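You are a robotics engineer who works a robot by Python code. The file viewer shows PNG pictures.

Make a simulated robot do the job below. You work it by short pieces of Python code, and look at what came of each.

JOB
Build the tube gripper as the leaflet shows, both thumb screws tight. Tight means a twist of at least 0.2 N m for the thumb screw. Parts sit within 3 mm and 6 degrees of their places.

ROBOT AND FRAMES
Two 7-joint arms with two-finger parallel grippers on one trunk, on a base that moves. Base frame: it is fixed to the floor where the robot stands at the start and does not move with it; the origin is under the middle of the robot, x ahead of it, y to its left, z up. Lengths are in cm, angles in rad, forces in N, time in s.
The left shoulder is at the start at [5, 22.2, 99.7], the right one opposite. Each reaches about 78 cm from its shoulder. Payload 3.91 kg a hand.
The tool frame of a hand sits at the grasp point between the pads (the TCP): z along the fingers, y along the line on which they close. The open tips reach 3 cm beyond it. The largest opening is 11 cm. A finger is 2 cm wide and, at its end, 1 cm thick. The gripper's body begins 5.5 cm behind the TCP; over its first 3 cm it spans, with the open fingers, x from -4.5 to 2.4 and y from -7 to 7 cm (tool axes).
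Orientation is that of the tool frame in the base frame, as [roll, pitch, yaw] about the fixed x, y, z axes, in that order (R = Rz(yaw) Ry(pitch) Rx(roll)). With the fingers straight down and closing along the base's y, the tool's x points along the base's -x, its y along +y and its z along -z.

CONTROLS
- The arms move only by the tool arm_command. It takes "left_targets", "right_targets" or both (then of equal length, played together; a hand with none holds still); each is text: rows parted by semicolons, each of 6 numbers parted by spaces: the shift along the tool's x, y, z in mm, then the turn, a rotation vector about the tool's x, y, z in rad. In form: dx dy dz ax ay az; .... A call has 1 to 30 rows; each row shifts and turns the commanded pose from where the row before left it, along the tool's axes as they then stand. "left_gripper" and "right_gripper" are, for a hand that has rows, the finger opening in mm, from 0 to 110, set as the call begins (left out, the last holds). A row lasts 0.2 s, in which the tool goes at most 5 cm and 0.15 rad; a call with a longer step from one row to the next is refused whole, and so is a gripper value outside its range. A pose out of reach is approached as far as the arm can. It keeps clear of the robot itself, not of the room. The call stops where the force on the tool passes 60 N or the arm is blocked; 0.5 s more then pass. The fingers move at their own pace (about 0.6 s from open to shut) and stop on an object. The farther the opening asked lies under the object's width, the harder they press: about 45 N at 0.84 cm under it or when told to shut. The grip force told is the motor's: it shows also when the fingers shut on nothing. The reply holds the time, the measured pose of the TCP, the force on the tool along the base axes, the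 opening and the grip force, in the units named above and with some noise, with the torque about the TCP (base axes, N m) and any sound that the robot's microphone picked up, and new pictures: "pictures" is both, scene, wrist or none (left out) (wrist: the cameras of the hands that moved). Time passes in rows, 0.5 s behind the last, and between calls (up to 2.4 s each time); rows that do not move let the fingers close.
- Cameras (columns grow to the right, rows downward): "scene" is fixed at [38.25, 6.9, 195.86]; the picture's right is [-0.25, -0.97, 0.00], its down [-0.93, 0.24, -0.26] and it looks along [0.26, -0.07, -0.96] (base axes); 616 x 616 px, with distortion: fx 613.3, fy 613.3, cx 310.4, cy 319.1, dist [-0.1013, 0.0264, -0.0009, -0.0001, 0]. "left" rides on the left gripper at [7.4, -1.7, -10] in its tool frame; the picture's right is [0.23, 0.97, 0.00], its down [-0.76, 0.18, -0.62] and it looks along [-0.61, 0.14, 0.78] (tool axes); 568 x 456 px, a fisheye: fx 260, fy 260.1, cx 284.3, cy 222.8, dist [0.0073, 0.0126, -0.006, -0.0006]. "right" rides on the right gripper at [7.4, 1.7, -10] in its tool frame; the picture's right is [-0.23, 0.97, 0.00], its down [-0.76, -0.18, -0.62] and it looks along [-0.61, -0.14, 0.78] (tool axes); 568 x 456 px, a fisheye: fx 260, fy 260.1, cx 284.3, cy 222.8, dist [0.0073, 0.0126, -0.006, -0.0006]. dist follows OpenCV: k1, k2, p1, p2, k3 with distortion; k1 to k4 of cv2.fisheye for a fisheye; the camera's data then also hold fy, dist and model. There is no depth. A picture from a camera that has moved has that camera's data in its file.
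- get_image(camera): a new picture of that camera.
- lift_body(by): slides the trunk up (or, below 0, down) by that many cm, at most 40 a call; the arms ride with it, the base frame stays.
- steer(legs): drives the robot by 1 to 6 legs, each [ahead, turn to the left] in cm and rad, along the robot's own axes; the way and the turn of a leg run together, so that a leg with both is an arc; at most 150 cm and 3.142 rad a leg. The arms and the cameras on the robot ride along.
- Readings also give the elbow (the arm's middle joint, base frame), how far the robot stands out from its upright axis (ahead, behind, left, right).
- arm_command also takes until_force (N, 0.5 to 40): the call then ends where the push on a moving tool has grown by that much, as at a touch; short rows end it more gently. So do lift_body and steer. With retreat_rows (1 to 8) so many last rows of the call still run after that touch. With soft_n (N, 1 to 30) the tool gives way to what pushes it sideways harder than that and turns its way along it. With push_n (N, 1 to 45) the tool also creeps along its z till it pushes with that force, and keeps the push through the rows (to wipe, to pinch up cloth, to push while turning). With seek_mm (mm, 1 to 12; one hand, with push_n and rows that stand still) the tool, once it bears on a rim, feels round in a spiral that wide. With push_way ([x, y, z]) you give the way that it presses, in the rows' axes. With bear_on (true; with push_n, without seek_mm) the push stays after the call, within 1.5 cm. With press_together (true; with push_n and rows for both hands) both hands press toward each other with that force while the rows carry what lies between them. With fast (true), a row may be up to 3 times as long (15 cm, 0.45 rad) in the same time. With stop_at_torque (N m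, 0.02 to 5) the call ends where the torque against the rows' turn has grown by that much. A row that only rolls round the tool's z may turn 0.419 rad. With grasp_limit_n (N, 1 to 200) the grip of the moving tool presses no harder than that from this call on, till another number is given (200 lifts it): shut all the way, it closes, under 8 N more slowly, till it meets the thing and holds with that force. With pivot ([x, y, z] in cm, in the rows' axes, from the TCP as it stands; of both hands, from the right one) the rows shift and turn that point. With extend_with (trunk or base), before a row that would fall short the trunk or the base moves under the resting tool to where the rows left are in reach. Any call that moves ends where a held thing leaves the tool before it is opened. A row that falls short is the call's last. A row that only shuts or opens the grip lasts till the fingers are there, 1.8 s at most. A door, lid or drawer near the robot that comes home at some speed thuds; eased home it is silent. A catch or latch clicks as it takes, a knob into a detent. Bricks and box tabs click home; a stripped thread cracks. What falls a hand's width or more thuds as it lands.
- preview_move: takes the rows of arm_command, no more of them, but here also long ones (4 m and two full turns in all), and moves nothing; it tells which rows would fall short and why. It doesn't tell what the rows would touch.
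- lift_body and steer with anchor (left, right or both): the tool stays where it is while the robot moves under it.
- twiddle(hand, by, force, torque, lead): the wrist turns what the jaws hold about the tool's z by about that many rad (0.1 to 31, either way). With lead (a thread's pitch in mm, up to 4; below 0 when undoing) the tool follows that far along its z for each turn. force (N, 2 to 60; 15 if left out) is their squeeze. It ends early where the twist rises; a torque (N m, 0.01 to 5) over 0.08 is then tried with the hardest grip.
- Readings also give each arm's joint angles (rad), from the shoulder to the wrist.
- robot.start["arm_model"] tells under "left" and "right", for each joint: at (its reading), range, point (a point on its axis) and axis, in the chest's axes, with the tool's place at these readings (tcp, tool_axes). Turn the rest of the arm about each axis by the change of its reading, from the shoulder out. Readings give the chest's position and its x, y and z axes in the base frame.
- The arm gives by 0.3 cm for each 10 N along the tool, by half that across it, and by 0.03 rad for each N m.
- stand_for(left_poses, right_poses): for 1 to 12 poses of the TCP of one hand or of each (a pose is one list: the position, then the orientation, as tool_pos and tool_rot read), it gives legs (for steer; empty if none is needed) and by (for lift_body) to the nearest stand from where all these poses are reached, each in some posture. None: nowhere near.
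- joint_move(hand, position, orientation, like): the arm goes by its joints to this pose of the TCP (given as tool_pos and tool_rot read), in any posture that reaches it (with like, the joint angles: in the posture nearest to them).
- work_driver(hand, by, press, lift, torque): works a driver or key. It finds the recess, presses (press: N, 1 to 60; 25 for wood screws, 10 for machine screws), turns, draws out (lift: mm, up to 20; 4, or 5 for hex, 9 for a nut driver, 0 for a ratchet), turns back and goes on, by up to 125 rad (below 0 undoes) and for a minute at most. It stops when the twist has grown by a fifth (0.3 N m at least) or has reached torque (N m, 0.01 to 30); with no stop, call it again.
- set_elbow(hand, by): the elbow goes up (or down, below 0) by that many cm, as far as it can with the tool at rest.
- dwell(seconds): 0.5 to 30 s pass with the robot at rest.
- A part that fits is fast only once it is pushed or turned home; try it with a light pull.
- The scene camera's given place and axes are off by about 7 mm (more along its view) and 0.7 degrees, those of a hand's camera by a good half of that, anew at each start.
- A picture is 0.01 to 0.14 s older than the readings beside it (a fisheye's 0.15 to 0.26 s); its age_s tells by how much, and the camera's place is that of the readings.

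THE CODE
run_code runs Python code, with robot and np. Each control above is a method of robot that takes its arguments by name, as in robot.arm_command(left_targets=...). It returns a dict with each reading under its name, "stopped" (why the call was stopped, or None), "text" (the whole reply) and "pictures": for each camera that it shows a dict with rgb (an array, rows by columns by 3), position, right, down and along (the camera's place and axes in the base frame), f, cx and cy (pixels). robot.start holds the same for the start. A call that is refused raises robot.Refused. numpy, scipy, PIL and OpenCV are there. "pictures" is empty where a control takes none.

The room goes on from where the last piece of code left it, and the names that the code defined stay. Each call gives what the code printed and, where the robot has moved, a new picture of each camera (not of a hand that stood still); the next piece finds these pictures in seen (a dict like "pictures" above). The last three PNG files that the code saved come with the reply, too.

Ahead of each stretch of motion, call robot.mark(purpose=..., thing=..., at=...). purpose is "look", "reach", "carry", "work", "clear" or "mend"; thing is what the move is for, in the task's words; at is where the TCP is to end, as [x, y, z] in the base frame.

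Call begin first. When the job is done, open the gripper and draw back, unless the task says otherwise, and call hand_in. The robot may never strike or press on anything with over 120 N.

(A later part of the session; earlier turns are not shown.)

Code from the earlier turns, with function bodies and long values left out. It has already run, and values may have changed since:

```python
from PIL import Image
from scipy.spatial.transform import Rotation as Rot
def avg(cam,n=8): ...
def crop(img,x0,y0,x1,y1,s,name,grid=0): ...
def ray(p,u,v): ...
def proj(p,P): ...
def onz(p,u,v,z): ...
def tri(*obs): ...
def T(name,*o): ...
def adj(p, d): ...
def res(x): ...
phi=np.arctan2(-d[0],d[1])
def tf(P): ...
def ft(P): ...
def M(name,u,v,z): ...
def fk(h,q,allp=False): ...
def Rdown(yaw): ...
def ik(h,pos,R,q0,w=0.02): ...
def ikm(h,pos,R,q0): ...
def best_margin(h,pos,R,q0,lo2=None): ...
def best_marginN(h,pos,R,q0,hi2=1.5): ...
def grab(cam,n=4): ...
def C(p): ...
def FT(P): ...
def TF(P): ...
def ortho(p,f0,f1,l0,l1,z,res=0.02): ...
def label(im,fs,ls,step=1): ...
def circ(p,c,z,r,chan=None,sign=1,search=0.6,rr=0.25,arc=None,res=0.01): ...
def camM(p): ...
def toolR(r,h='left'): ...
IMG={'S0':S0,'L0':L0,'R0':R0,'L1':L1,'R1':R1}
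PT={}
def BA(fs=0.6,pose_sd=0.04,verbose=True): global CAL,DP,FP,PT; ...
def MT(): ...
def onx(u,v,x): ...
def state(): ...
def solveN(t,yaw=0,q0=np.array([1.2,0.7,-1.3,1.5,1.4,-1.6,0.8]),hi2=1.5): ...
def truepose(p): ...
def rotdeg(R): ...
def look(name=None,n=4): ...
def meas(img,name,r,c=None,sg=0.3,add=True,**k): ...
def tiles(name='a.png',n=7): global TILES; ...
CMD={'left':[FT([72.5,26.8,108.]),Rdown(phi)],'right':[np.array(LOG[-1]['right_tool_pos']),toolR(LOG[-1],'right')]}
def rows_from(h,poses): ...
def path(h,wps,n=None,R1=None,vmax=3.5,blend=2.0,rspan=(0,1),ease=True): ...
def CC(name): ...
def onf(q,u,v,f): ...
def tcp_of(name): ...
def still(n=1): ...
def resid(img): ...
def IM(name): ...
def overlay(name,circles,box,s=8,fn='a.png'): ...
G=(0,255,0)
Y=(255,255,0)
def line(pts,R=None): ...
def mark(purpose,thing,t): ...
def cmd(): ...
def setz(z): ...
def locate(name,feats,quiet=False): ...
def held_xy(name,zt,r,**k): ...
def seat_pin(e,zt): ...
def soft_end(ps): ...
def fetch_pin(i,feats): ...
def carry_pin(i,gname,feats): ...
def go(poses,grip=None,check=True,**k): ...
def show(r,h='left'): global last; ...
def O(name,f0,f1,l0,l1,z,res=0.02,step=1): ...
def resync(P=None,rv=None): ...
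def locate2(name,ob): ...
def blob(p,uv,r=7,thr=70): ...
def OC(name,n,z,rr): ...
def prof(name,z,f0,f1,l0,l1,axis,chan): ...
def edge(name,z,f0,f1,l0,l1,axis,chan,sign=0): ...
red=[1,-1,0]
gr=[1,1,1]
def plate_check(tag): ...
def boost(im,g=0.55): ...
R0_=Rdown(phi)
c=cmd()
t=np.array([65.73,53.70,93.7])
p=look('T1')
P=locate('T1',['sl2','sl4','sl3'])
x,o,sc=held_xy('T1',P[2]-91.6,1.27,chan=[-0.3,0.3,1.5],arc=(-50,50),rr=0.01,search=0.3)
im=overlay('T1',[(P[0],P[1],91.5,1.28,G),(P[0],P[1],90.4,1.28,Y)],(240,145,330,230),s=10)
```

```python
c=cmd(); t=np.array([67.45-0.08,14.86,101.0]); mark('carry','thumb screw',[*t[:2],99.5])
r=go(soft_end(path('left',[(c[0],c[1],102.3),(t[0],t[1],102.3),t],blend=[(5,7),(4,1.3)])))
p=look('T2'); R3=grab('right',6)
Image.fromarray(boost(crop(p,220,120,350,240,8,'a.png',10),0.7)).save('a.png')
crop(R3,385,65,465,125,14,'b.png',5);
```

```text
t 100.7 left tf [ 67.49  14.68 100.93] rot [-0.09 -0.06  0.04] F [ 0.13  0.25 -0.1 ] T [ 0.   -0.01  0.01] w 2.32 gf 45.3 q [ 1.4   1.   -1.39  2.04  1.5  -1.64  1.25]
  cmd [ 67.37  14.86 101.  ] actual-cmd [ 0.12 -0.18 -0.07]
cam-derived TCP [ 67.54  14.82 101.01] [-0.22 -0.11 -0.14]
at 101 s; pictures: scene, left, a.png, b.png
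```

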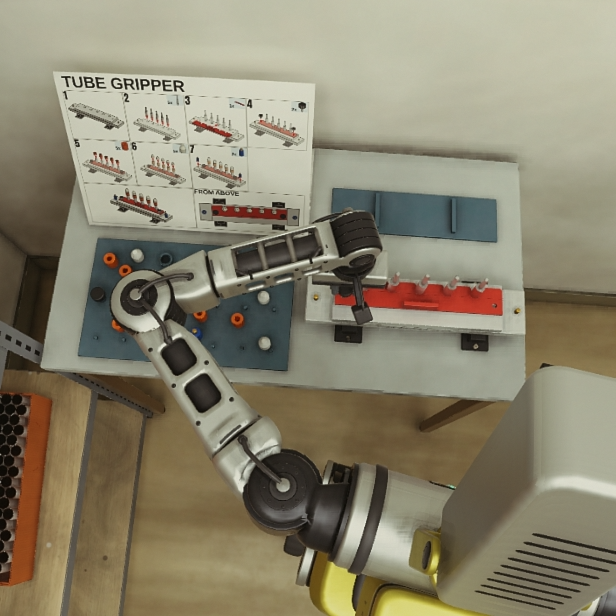

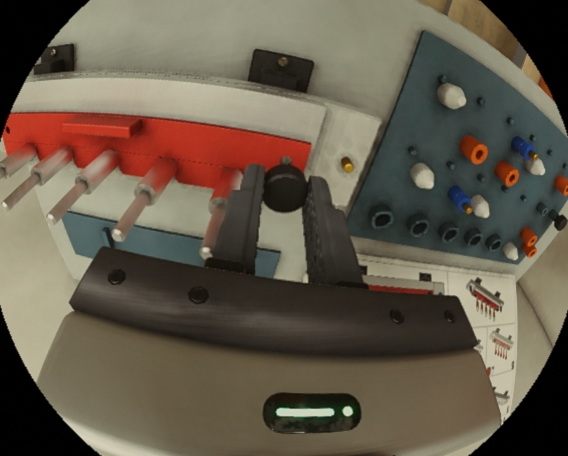

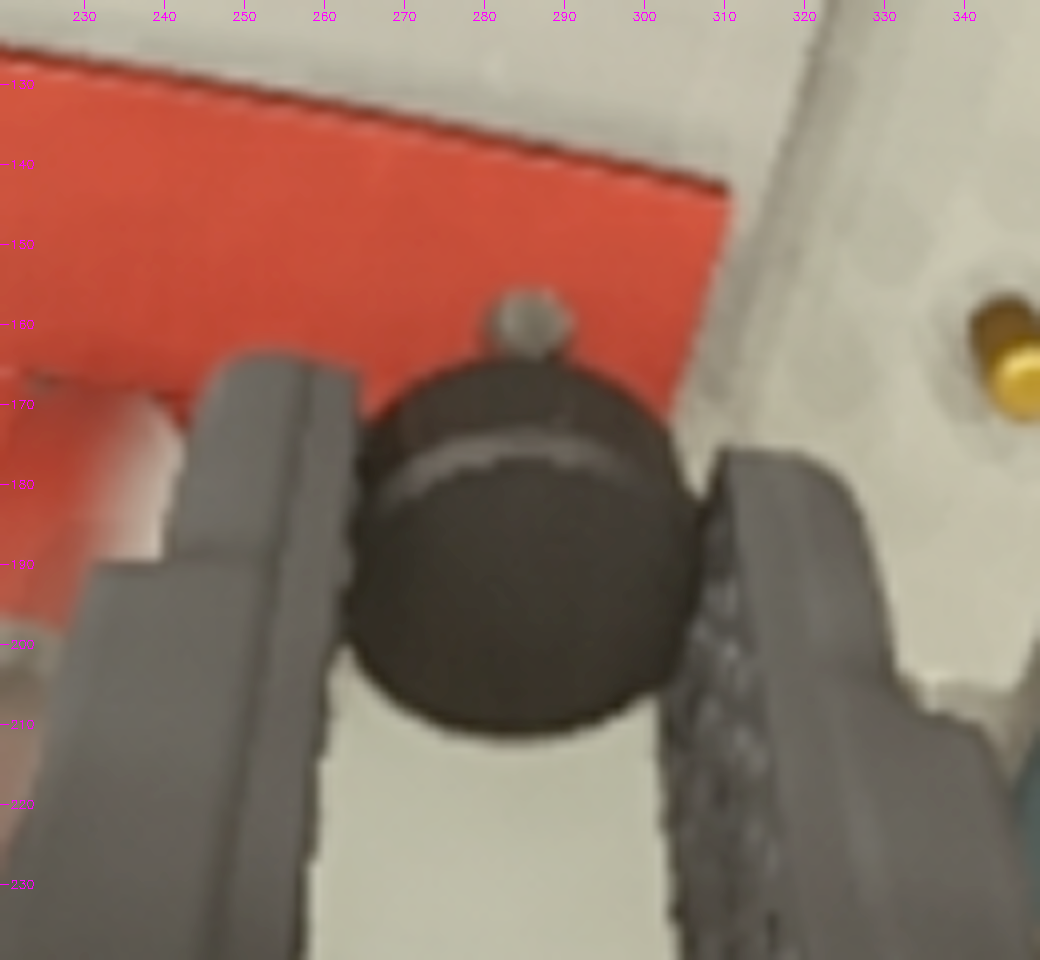

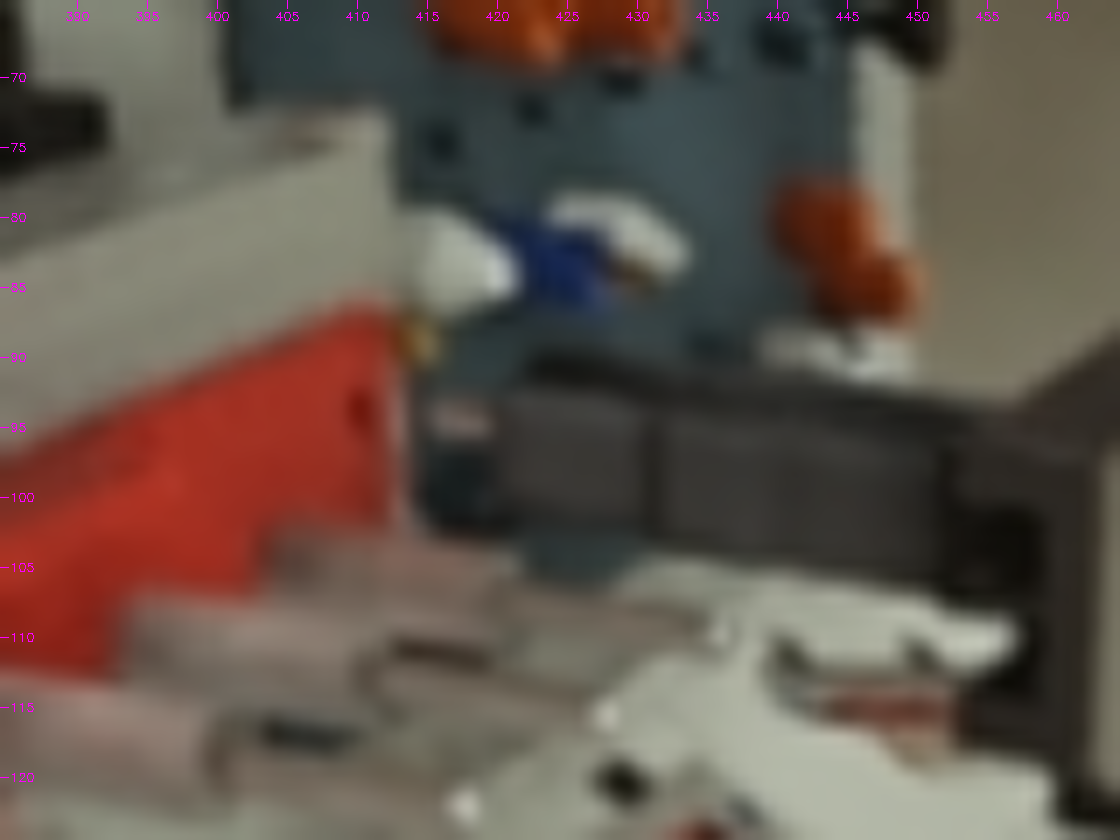

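```python
IMG['S9']=grab('scene',6)
Image.fromarray(np.vstack([O(k,55,78,22,63,90.5,0.04,2) for k in ('S0','S9','T2')][:3])).resize((820,1380)).save('a.png')
p=IMG['T2']
ob=[(n,circ(p,PT[n][:2],PT[n][2],0.45,chan=[1,0.5,0],search=0.4)[2],0.3) for n in ('sl1','sl3')]+[(n,blob(p,proj(C(p),FT(PT[n])),r=5),1.0) for n in ('boltL',)]
P=locate2('T2',ob)
x,sc,uv=circ(IM('T2'),PT['sL'][:2],94.62,0.38,chan=[1,-1,0],search=0.3,rr=0.03,arc=(80,280)); print('plate hole',x,sc)
x2,o,sc=held_xy('T2',2.13+0.1,1.25,arc=(-50,50),rr=0.01,search=0.3); print('knob top',x2,o,sc)
x3,o,sc=held_xy('T2',2.13+1.1,1.25,arc=(140,220),chan=[1,0,0],rr=0.01,search=0.3); print('knob bottom',x3,o,sc)
print('block front',edge('T2',94.18,62.7,63.9,13,15,0,gr,1),'plate near',edge('T2',94.18,65.3,66.5,13,15,0,red),'plate end',edge('T2',94.62,66.2,67.2,15.8,16.9,1,red))
for nm in ('T0','T1','T2'): print(nm,rotdeg(tcp_of(nm)[1]))
```

```text
[ 0.1 -0.8  0.4  0.  -0.3  1.8  0.3 -2.1 -1.2  0.2  0.4 -0.4] tcp [ 67.3   14.79 100.97] [-0.22 -0.09 -0.1 ] err [-0.07 -0.07 -0.03]
plate hole [67.4  14.9   0.37] 0.5507423877716064
knob top [67.45 14.82  1.26] [0.16 0.02] 0.7976998686790466
knob bottom [67.39 14.81  1.26] [0.09 0.02] 0.5849243402481079
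block front 63.216 plate near 65.934 plate end 16.299
T0 [-0.21 -0.12 -0.11]
T1 [-0.18 -0.16 -0.18]
T2 [-0.22 -0.09 -0.1 ]
at 101 s; pictures: a.png
```

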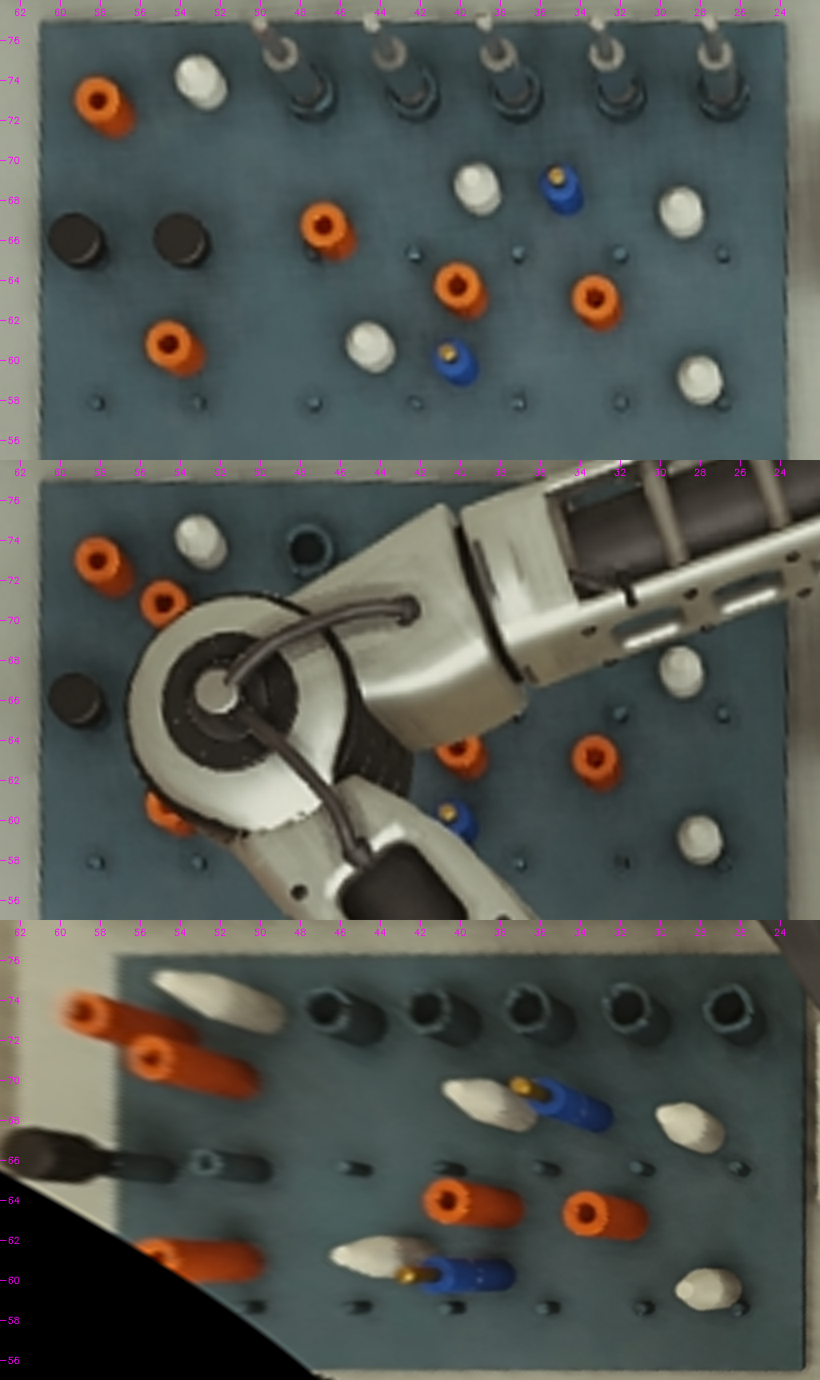

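```python
t=cmd()+[0.03,0.06,0]
r=go(line([(t[0],t[1],z) for z in (100.6,100.2,99.9,99.7,99.5,99.3,99.1,98.9,98.7,98.5,98.3,98.1)]),until_force=5)
p=look('T3'); z=(r['left_tool_pos'][2]+p['position'][2]-10)/2; setz(z); print(z)
R3=grab('right',6)
Image.fromarray(boost(crop(p,220,120,350,240,6,'a.png',10),0.7)).save('a.png')
crop(R3,385,65,465,125,12,'b.png',5);
```

```text
t 102.7 left tf [67.47 14.87 99.5 ] rot [-0.09 -0.06  0.04] F [-0.69 -0.13  0.3 ] T [-0.    0.03 -0.02] w 2.32 gf 44.9 q [ 1.37  0.99 -1.4   2.03  1.47 -1.61  1.24]
  > stopped in row 8 (left hand): the force on the tool changed by as much as was asked; the commanded pose now lies on the row's line, as far along as the tool got
  cmd [67.4  14.92 98.1 ] actual-cmd [ 0.07 -0.05  1.4 ]
cam-derived TCP [67.62 14.78 99.53] [-0.19 -0.11 -0.19]
99.50999999999999
at 103 s; pictures: scene, left, a.png, b.png
```

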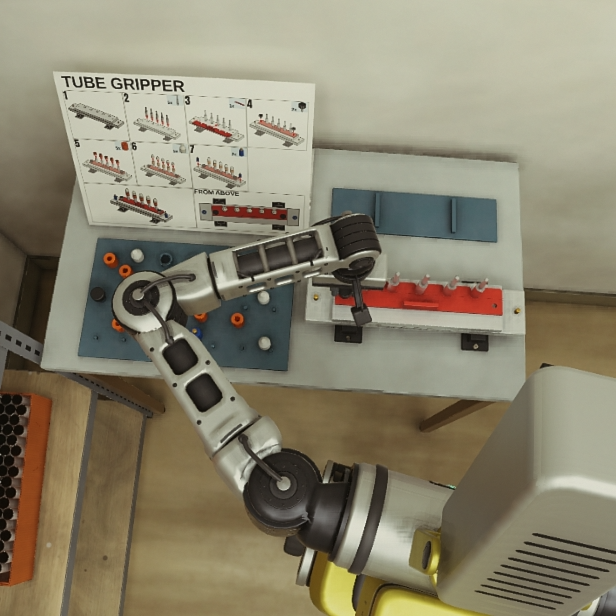

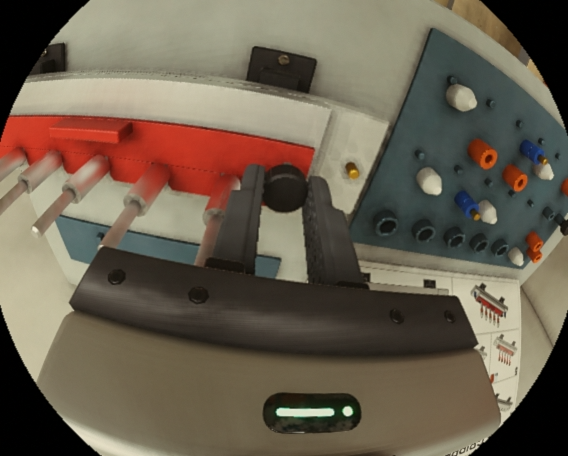

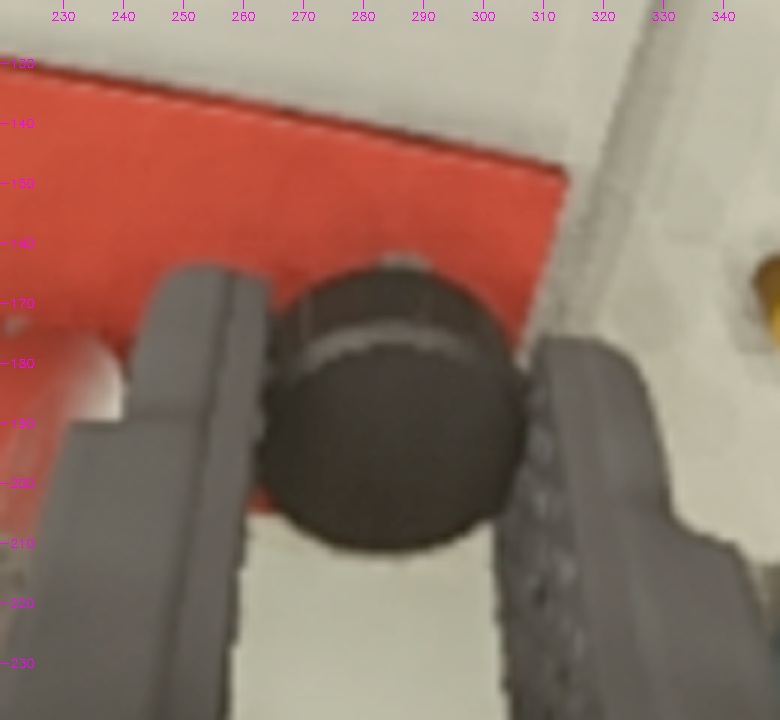

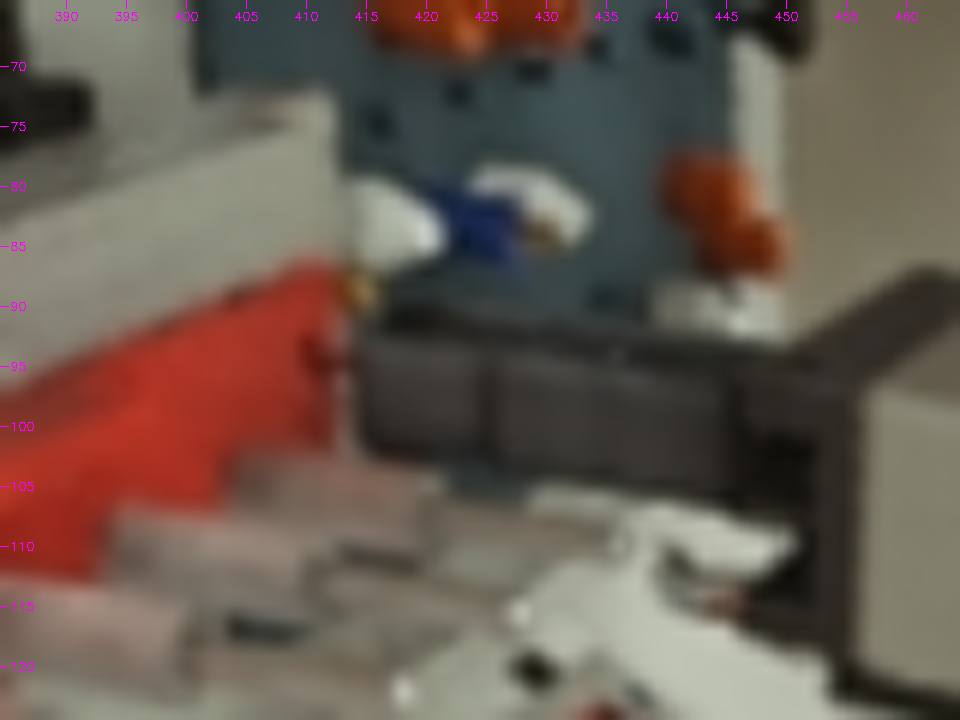

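```python
def plate_pose(name,side='L'):
    """TCP in the frame of the block from its edges near one screw hole"""
    p=IMG[name]; l0=13 if side=='L' else -12
    bf=edge(name,94.18,62.6,63.8,l0,l0+2,0,gr,1); pn=edge(name,94.18,65.3,66.5,l0,l0+2,0,red)
    pe=edge(name,94.62,66.2,67.0,15.8,16.9,1,red) if side=='L' else edge(name,94.62,66.2,67.0,-13.5,-12.4,1,red)
    be=edge(name,94.18,63.6,65.5,16,17.1,1,gr) if side=='L' else edge(name,94.18,63.6,65.5,-13.6,-12.5,1,gr)
    print(name,'block front',bf,'end',be,'plate near',pn,'end',pe)
p=IMG['T3']
ob=[(n,circ(p,PT[n][:2],PT[n][2],0.45,chan=[1,0.5,0],search=0.4)[2],0.3) for n in ('sl1','sl3')]+[(n,blob(p,proj(C(p),FT(PT[n])),r=5),1.0) for n in ('boltL',)]
P=locate2('T3',ob); plate_pose('T2'); plate_pose('T3')
x2,o,sc=held_xy('T3',2.13+0.1,1.25,arc=(-50,50),rr=0.01,search=0.3); print('knob top',x2,o,sc)
x3,o,sc=held_xy('T3',2.13+1.1,1.25,arc=(130,165),chan=[1,0,0],rr=0.01,search=0.3); print('knob bottom',x3,o,sc)
print('rim',TF(onz(CC('T3'),286.8,161.3,94.62)))
ims=[]
for nm in ('T2','T3'):
    Pn,_=tcp_of(nm); ims.append(boost(overlay(nm,[(67.40,14.88,94.62,0.38,G),(Pn[0]+0.12,Pn[1]+0.02,Pn[2]-4.9,0.3,Y)],(265,145,305,180),s=18),0.7))
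Image.fromarray(np.hstack(ims)).save('a.png')
```

```text
[-0.1 -0.2  0.6 -0.2 -0.2  1.6  0.3 -0.7 -0.7  0.1  0.4 -0.3] tcp [67.52 14.8  99.54] [-0.18 -0.11 -0.16] err [ 0.12 -0.12  0.03]
T2 block front 63.216 end 16.61 plate near 65.934 end 16.299
T3 block front 63.182 end 16.615 plate near 65.904 end 16.301
knob top [67.71 14.82  1.24] [0.19 0.03] 0.7040498852729797
knob bottom [67.53 14.74  1.24] [ 0.02 -0.05] 0.6231078505516052
rim [66.98 14.84 94.62]
at 103 s; pictures: a.png
```

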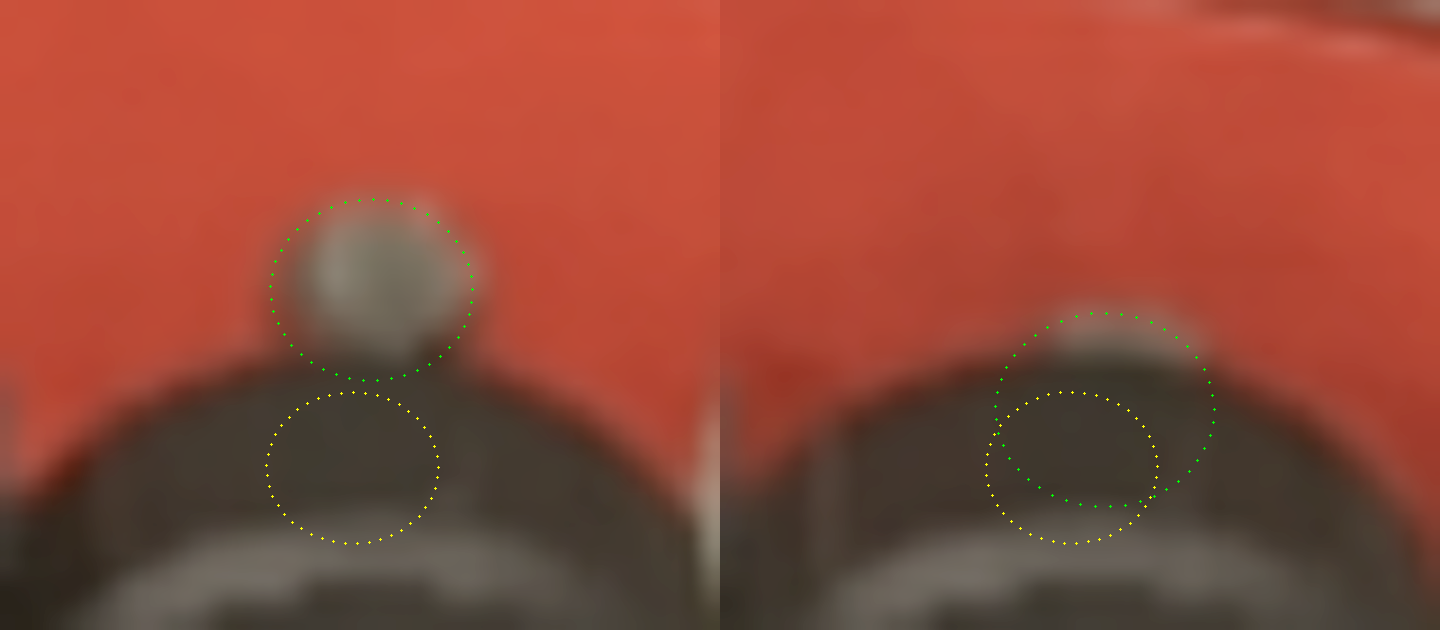

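```python
t=cmd()+[-0.23,0.07,0]; z0=t[2]
r=go(line([(t[0],t[1],z0+dz) for dz in (0.03,0.03,-0.05,-0.2,-0.35,-0.5,-0.65,-0.8,-0.95,-1.1,-1.25,-1.4)]),until_force=5)
p=look('T4'); z=(r['left_tool_pos'][2]+p['position'][2]-10)/2; setz(z); print(z)
ob=[(n,circ(p,PT[n][:2],PT[n][2],0.45,chan=[1,0.5,0],search=0.4)[2],0.3) for n in ('sl1','sl3')]+[(n,blob(p,proj(C(p),FT(PT[n])),r=5),1.0) for n in ('boltL',)]
P=locate2('T4',ob); plate_pose('T4')
R3=grab('right',6); crop(R3,385,65,465,125,12,'b.png',5);
```

```text
t 105.0 left tf [67.35 14.96 99.1 ] rot [-0.09 -0.06  0.04] F [-0.19  0.25  0.  ] T [0.03 0.02 0.  ] w 2.32 gf 44.5 q [ 1.36  1.   -1.41  2.04  1.46 -1.6   1.24]
  > stopped in row 9 (left hand): the force on the tool changed by as much as was asked; the commanded pose now lies on the row's line, as far along as the tool got
  cmd [67.17 14.99 98.11] actual-cmd [ 0.18 -0.03  0.99]
cam-derived TCP [67.42 14.84 99.11] [-0.07 -0.19 -0.11]
99.095
[ 0.4 -0.3 -0.2 -0.2  0.1  1.5  0.6 -0.8 -0.   0.1  0.2 -0.3] tcp [67.34 14.89 99.06] [-0.08 -0.18 -0.09] err [ 0.17 -0.1  -0.03]
T4 block front 63.221 end 16.545 plate near 65.863 end 16.235
at 105 s; pictures: scene, left, b.png
```

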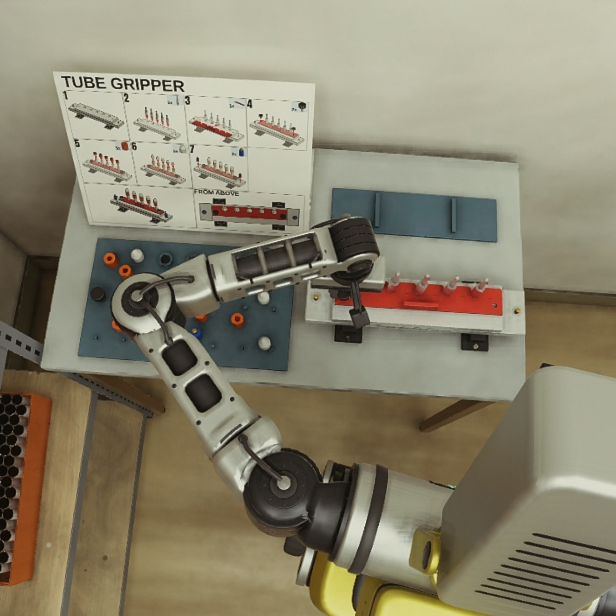

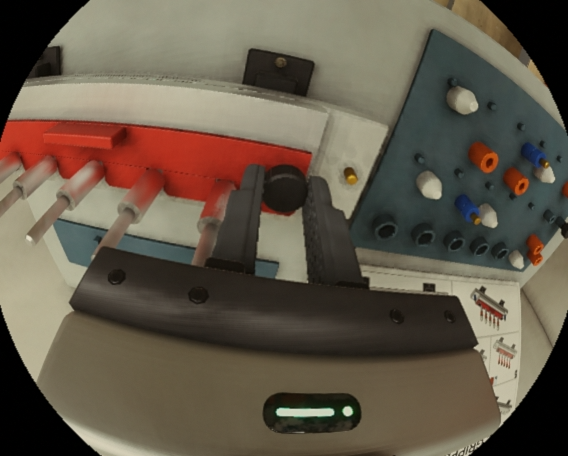

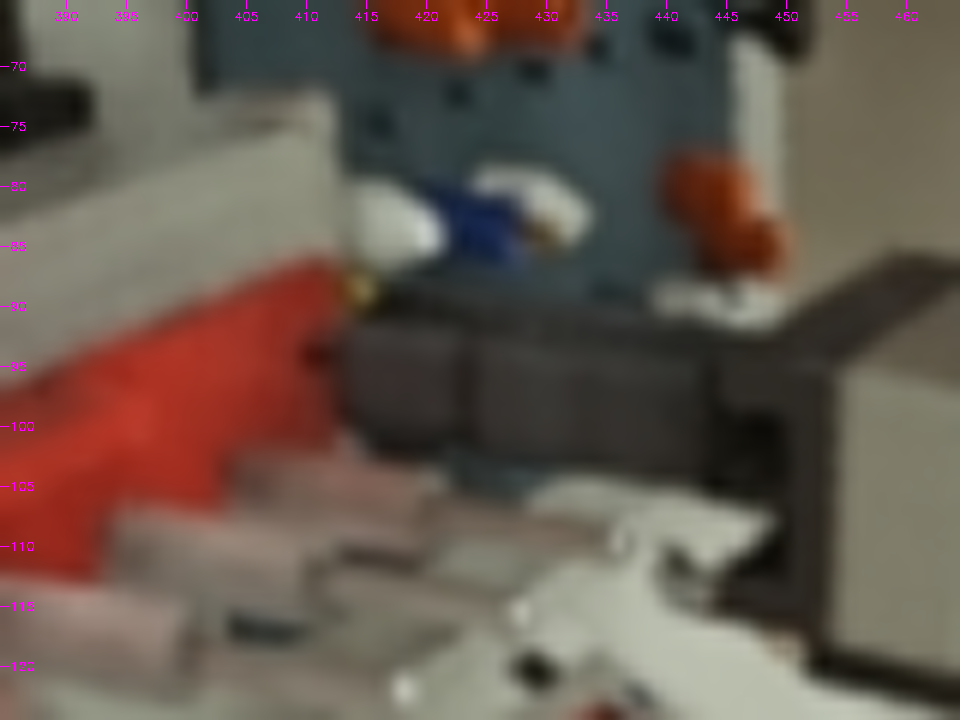

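```python
resync([67.33,14.89,99.07],[-0.09,-0.12,-0.03])
c=cmd(); mark('work','thumb screw',[67.45,14.92,97.9])
rows='-0.7 0.2 0 0 0 0; 0 0 0 0 0 0.15; '+'; '.join(['0 0 0 0 0 0.38']*9)+'; 0 0 0 0 0 0.25; 0 0 0 0 0 0.1'
print(robot.preview_move(left_targets=rows)['text'])
r=robot.arm_command(left_targets=rows,push_n=6,pivot=[-0.1,0,0],stop_at_torque=0.3); show(r); print(r['text'].split('\n')[-3:])
p=look('T5')
R3=grab('right',6); crop(R3,385,65,465,125,12,'b.png',5);
```

```text
every row is in reach
t 108.2 left tf [67.35 14.99 98.59] rot [  0.32  -0.18 135.15] F [-4.39  5.48  5.6 ] T [-0.05 -0.02  0.02] w 2.32 gf 45.1 q [ 1.34  1.   -1.41  2.03  1.45 -1.6  -2.69]
['stands out: [50.3, 29.3, 52.5, 54.7]', 'chest position: [23.36, -6.47, 120.65]', 'chest axes: [[0.8544, -0.5196, 0.0011], [0.5196, 0.8544, -0.0002], [-0.0008, 0.0007, 1.0]]']
cam-derived TCP [67.37 15.16 98.58] [  0.47  -0.14 134.96]
at 108 s; pictures: scene, left, b.png
```

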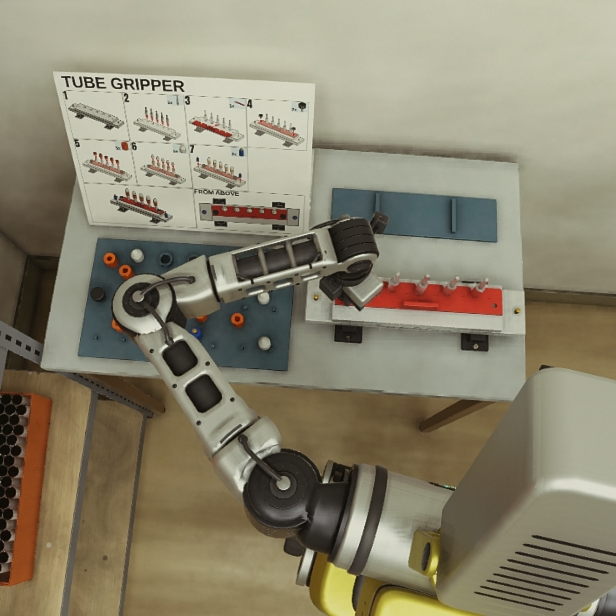

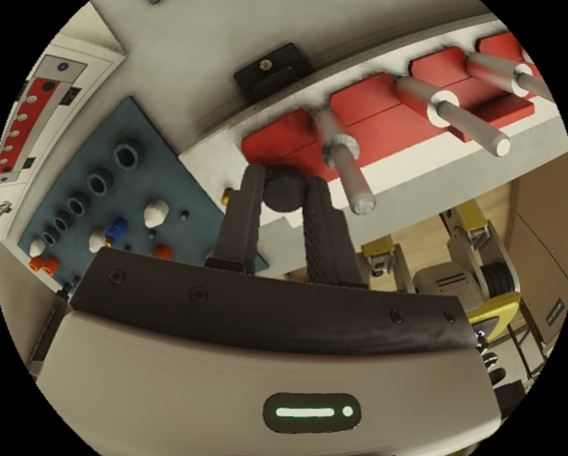

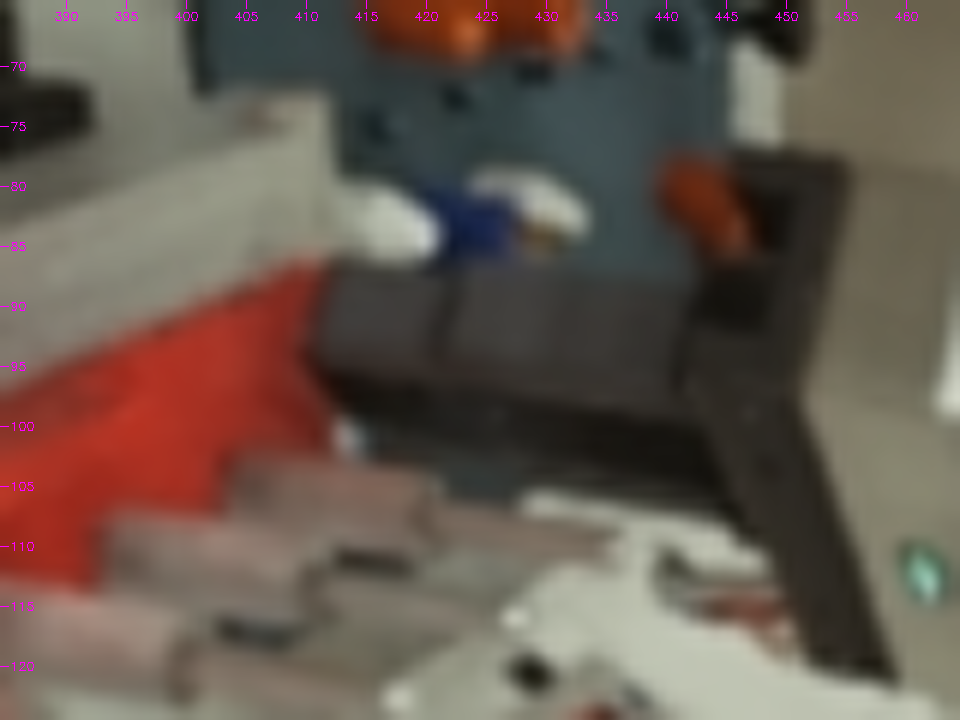

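```python
DP['T5']=np.zeros(6)
for i in range(3):
    for z in (98.6,):
        x,sc,uv=circ(IM('T5'),PT['h%d'%i][:2],z,0.8,sign=-1,chan=[0,0.5,0.5],rr=0.05,search=0.5); print(i,z,x,x[:2]-PT['h%d'%i][:2],sc)
print('block back',[edge('T5',94.18,70.95,72,l0,l0+1.5,0,gr) for l0 in (14.5,7.5,3.5,-1)],'plate far',[edge('T5',94.62,70.1,71.1,l0,l0+1.2,0,red) for l0 in (14.3,8,3.5,-1)],'plate end',edge('T5',94.62,69.6,70.2,15.8,16.9,1,red))
x2,o,sc=held_xy('T5',2.13+0.1,1.25,arc=(85,185),rr=0.01,search=0.3); print('knob top',x2,o,sc)
Image.fromarray(np.vstack([boost(O('T5',62,78,-3,30,94.18,0.03),0.8),boost(O('T5',62,78,-3,30,89.6,0.03),0.8)])).save('a.png')
Image.fromarray(boost(O('T2',62,78,-3,30,89.6,0.03),0.8)).save('b.png')
```

```text
0 98.6 [69.01 11.47  0.83] [-0.23  0.08] 0.3265133798122406
1 98.6 [68.7   6.59  0.82] [-0.54  0.04] 0.7213168740272522
2 98.6 [69.48  1.49  0.76] [ 0.25 -0.22] 0.1662461757659912
block back [71.408, 71.033, 71.235, 71.904] plate far [70.529, 70.224, 70.191, 70.506] plate end 16.32
knob top [67.23 15.24  1.26] [-0.14  0.08] 0.9068427085876465
at 108 s; pictures: a.png, b.png
```

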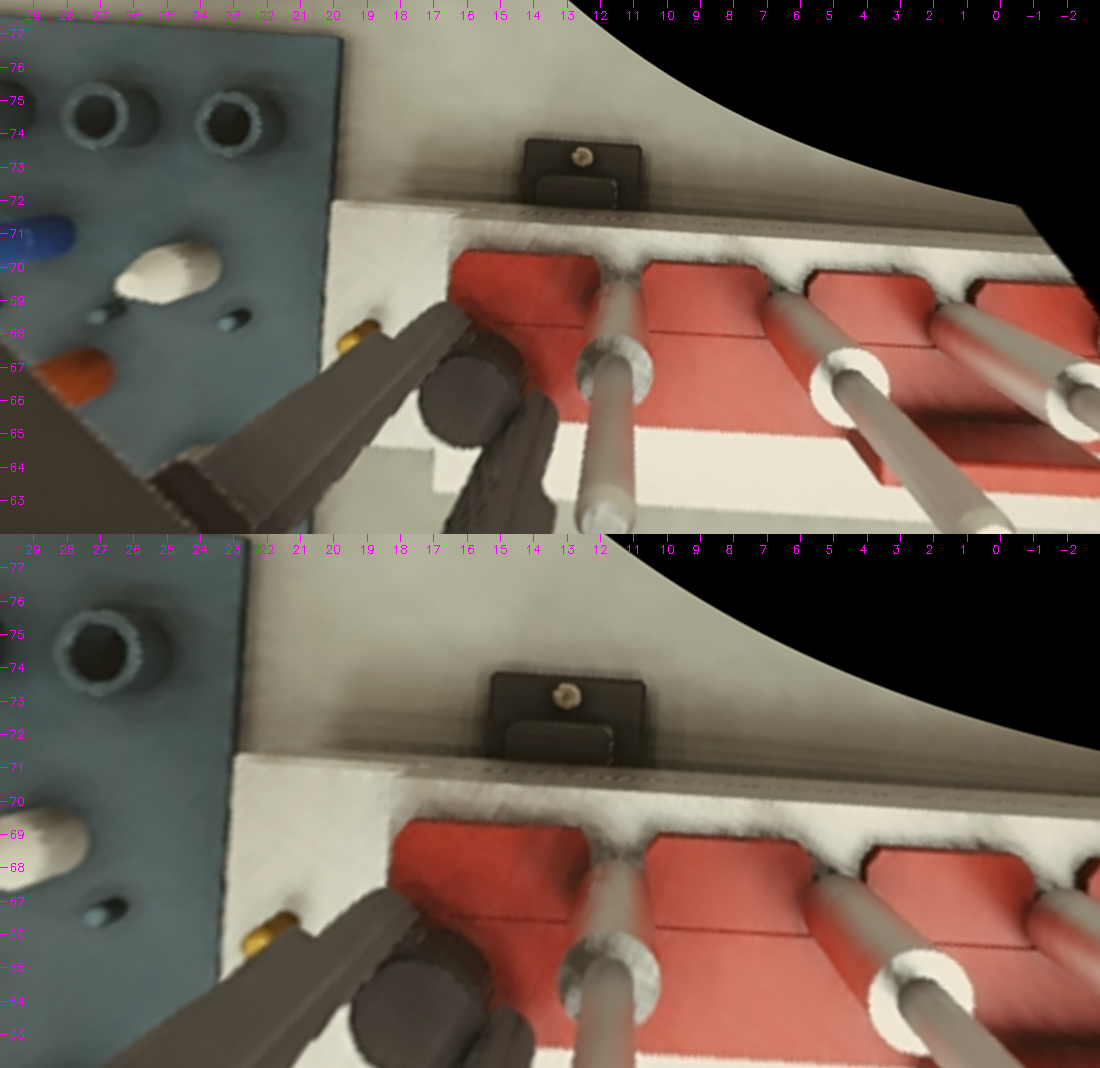

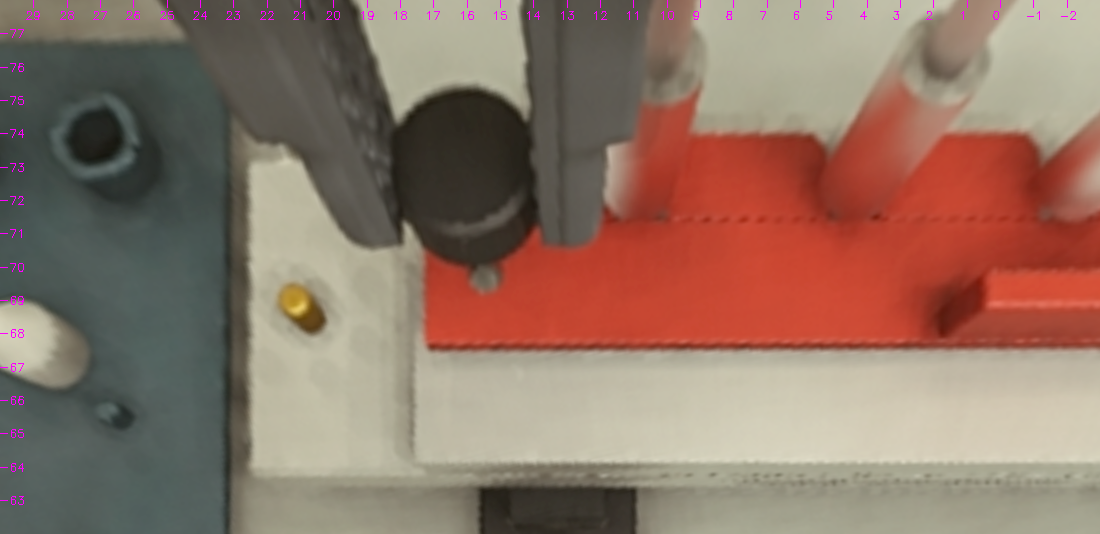

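```python
def Ryaw(deg): return Rdown(phi+np.radians(deg))
CMD['left']=[FT([67.57,14.84,98.5]),Rot.from_euler('z',phi).as_matrix()@Rot.from_rotvec(np.radians([-0.09,-0.12,0])).as_matrix()@Rot.from_euler('z',-3.92).as_matrix()@np.diag([-1.,1,-1])]
go(still(),grip=30)
# shift first (plain row), then pure rolls back
p0,Rc=CMD['left']; d=Rc.T@(FT([67.45,14.92,98.6])-p0)*10
rolls=[0.12,0.3]+[0.4]*7+[0.28,0.09,0.02]
rows='%.2f %.2f %.2f 0 0 %.3f; '%(*d,-rolls[0])+'; '.join('0 0 0 0 0 %.3f'%-a for a in rolls[1:])
r=robot.arm_command(left_targets=rows); show(r)
CMD['left']=[FT([67.45,14.92,98.6]),Rc@Rot.from_euler('z',-sum(rolls)).as_matrix()]
p=look('T6')
ob=[(n,circ(p,PT[n][:2],PT[n][2],0.45,chan=[1,0.5,0],search=0.4)[2],0.3) for n in ('sl1','sl3')]+[(n,blob(p,proj(C(p),FT(PT[n])),r=5),1.0) for n in ('boltL',)]
P=locate2('T6',ob); plate_pose('T6')
for z in (96.0,96.2,96.4,96.6): print(z,circ(IM('T6'),PT['sL'][:2],z,1.25,chan=[1,0,0],arc=(-80,50),rr=0.01,search=0.4)[:2])
Image.fromarray(boost(crop(p,220,120,350,240,6,'a.png',10),0.7)).save('a.png')
```

```text
t 109.6 left tf [67.34 15.01 98.59] rot [  0.48   0.01 134.81] F [ 0.16 -0.16  0.2 ] T [ 0.01  0.   -0.01] w 3.05 gf 0.0 q [ 1.34  1.   -1.41  2.03  1.45 -1.6  -2.69]
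  cmd [67.57 14.84 98.5 ] actual-cmd [-0.23  0.17  0.09]
t 112.5 left tf [67.4  14.99 98.31] rot [ -0.02   0.12 -17.78] F [ 0.16 -0.16 -0.5 ] T [-0.01  0.04  0.03] w 3.05 gf 0.1 q [ 1.2   0.98 -1.25  2.03  1.39 -1.67  0.92]
cam-derived TCP [67.39 14.98 98.46] [ -0.04   0.07 -17.85]
[-0.3  0.   0.2 -0.2  0.5  0.7 -0.  -0.1  0.8 -0.1  0.  -0.2] tcp [67.43 14.98 98.39] [ -0.05   0.07 -17.84] err [-0.02  0.06 -0.21]
T6 block front 63.189 end 16.571 plate near 65.866 end 16.274
96.0 (array([67.83, 14.93,  1.26]), 0.4855266511440277)
96.2 (array([67.68, 14.95,  1.26]), 0.49276283383369446)
96.4 (array([67.52, 14.97,  1.26]), 0.4995819330215454)
96.6 (array([67.38, 14.99,  1.25]), 0.5058952569961548)
at 112 s; pictures: scene, left, a.png
```

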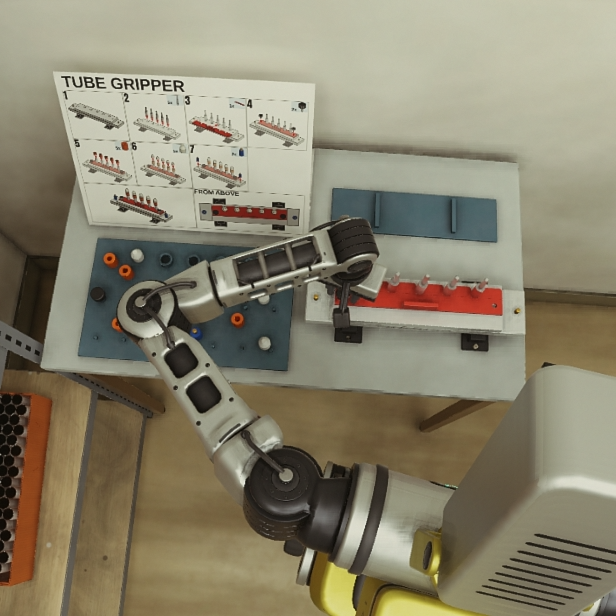

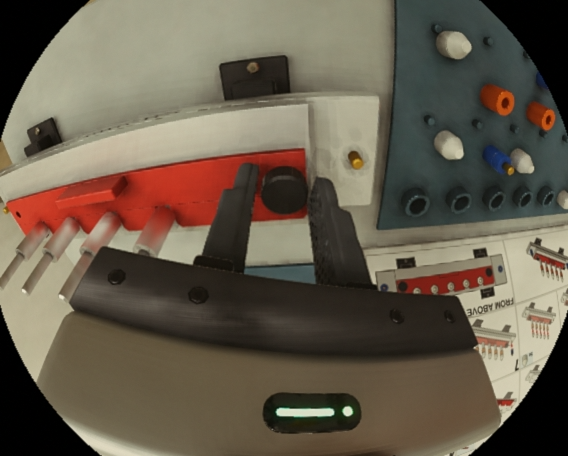

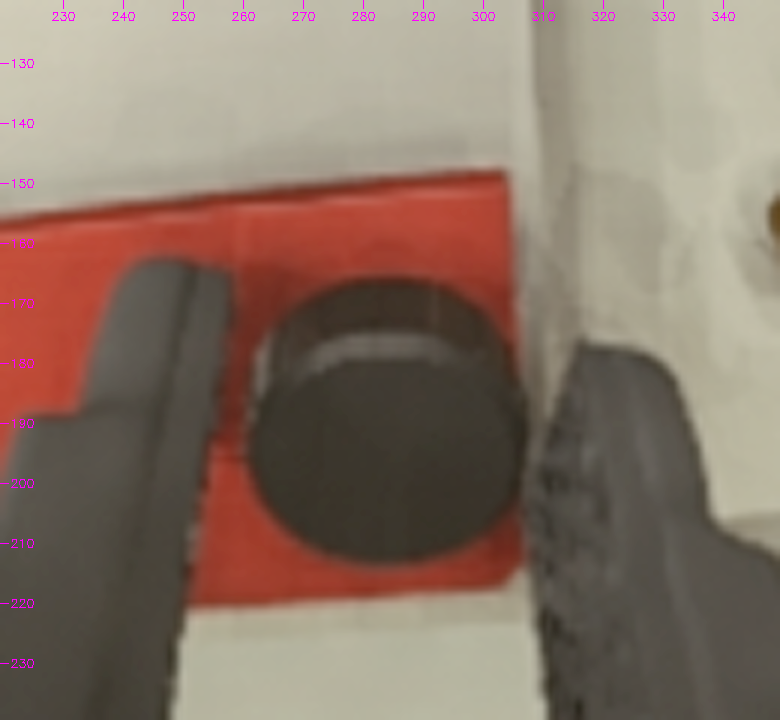

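```python
resync([67.42,14.98,98.39],[-0.04,0.08,-17.82])
go(line([(67.45,14.93,98.68)]))
r=robot.twiddle(hand='left',by=12.6,lead=1.0,torque=0.35); show(r)
def knob(name,n='sL',zs=(95.6,95.8,96.0,96.2,96.4,96.6)):
    p=look(name); yaw=rotdeg(truepose(p)[1])[2]
    ob=[]
    for m in ('sl1','sl3'):
        uv=proj(C(p),FT(PT[m]))
        if 15<uv[0]<550 and 15<uv[1]<230:
            x,sc,uv=circ(p,PT[m][:2],PT[m][2],0.45,chan=[1,0.5,0],search=0.4)
            if sc>0.45: ob.append((m,uv,0.3))
    for m in ('boltL','boltR'):
        uv=proj(C(p),FT(PT[m]))
        if 15<uv[0]<550 and 15<uv[1]<160 and np.linalg.norm(PT[m][:2]-PT[n][:2])<12: ob.append((m,blob(p,uv,r=5),1.0))
    P=locate2(name,ob) if ob else TF(truepose(p)[0])
    DP.setdefault(name,np.zeros(6))
    for z in zs: print(z,circ(IM(name),PT[n][:2],z,1.25,chan=[1,0,0],arc=(yaw-60,yaw+60),rr=0.01,search=0.5)[:2])
    Image.fromarray(boost(crop(p,220,120,350,240,5,'a.png',10),0.7)).save('a.png')
    return P
P=knob('T7')
```

```text
t 113.0 left tf [67.31 15.07 98.74] rot [ -0.07   0.13 -17.96] F [0.03 0.22 0.1 ] T [0.04 0.02 0.  ] w 3.05 gf 0.1 q [ 1.2   0.98 -1.25  2.03  1.4  -1.67  0.92]
  cmd [67.45 14.93 98.68] actual-cmd [-0.14  0.14  0.06]
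t 179.6 left tf [67.27 15.06 98.99] rot [  0.21   0.37 142.31] F [-0.13  0.38 -0.8 ] T [-0.02  0.02 -0.04] w 11.0 gf 0.1 q [ 1.1   0.96 -1.11  2.03  1.36 -1.74 -2.59]
  > fingers rolled: 8.744
  > strokes: 6
cam-derived TCP [67.5  14.91 98.94] [  0.29   0.5  142.23]
95.6 (array([66.92, 15.18,  1.26]), 0.8877794742584229)
95.8 (array([67.05, 15.11,  1.26]), 0.8949282765388489)
96.0 (array([67.19, 15.05,  1.26]), 0.9011157155036926)
96.2 (array([67.32, 14.98,  1.26]), 0.906421422958374)
96.4 (array([67.45, 14.92,  1.26]), 0.9106600284576416)
96.6 (array([67.58, 14.86,  1.25]), 0.9139130115509033)
at 180 s; pictures: scene, left, a.png
```

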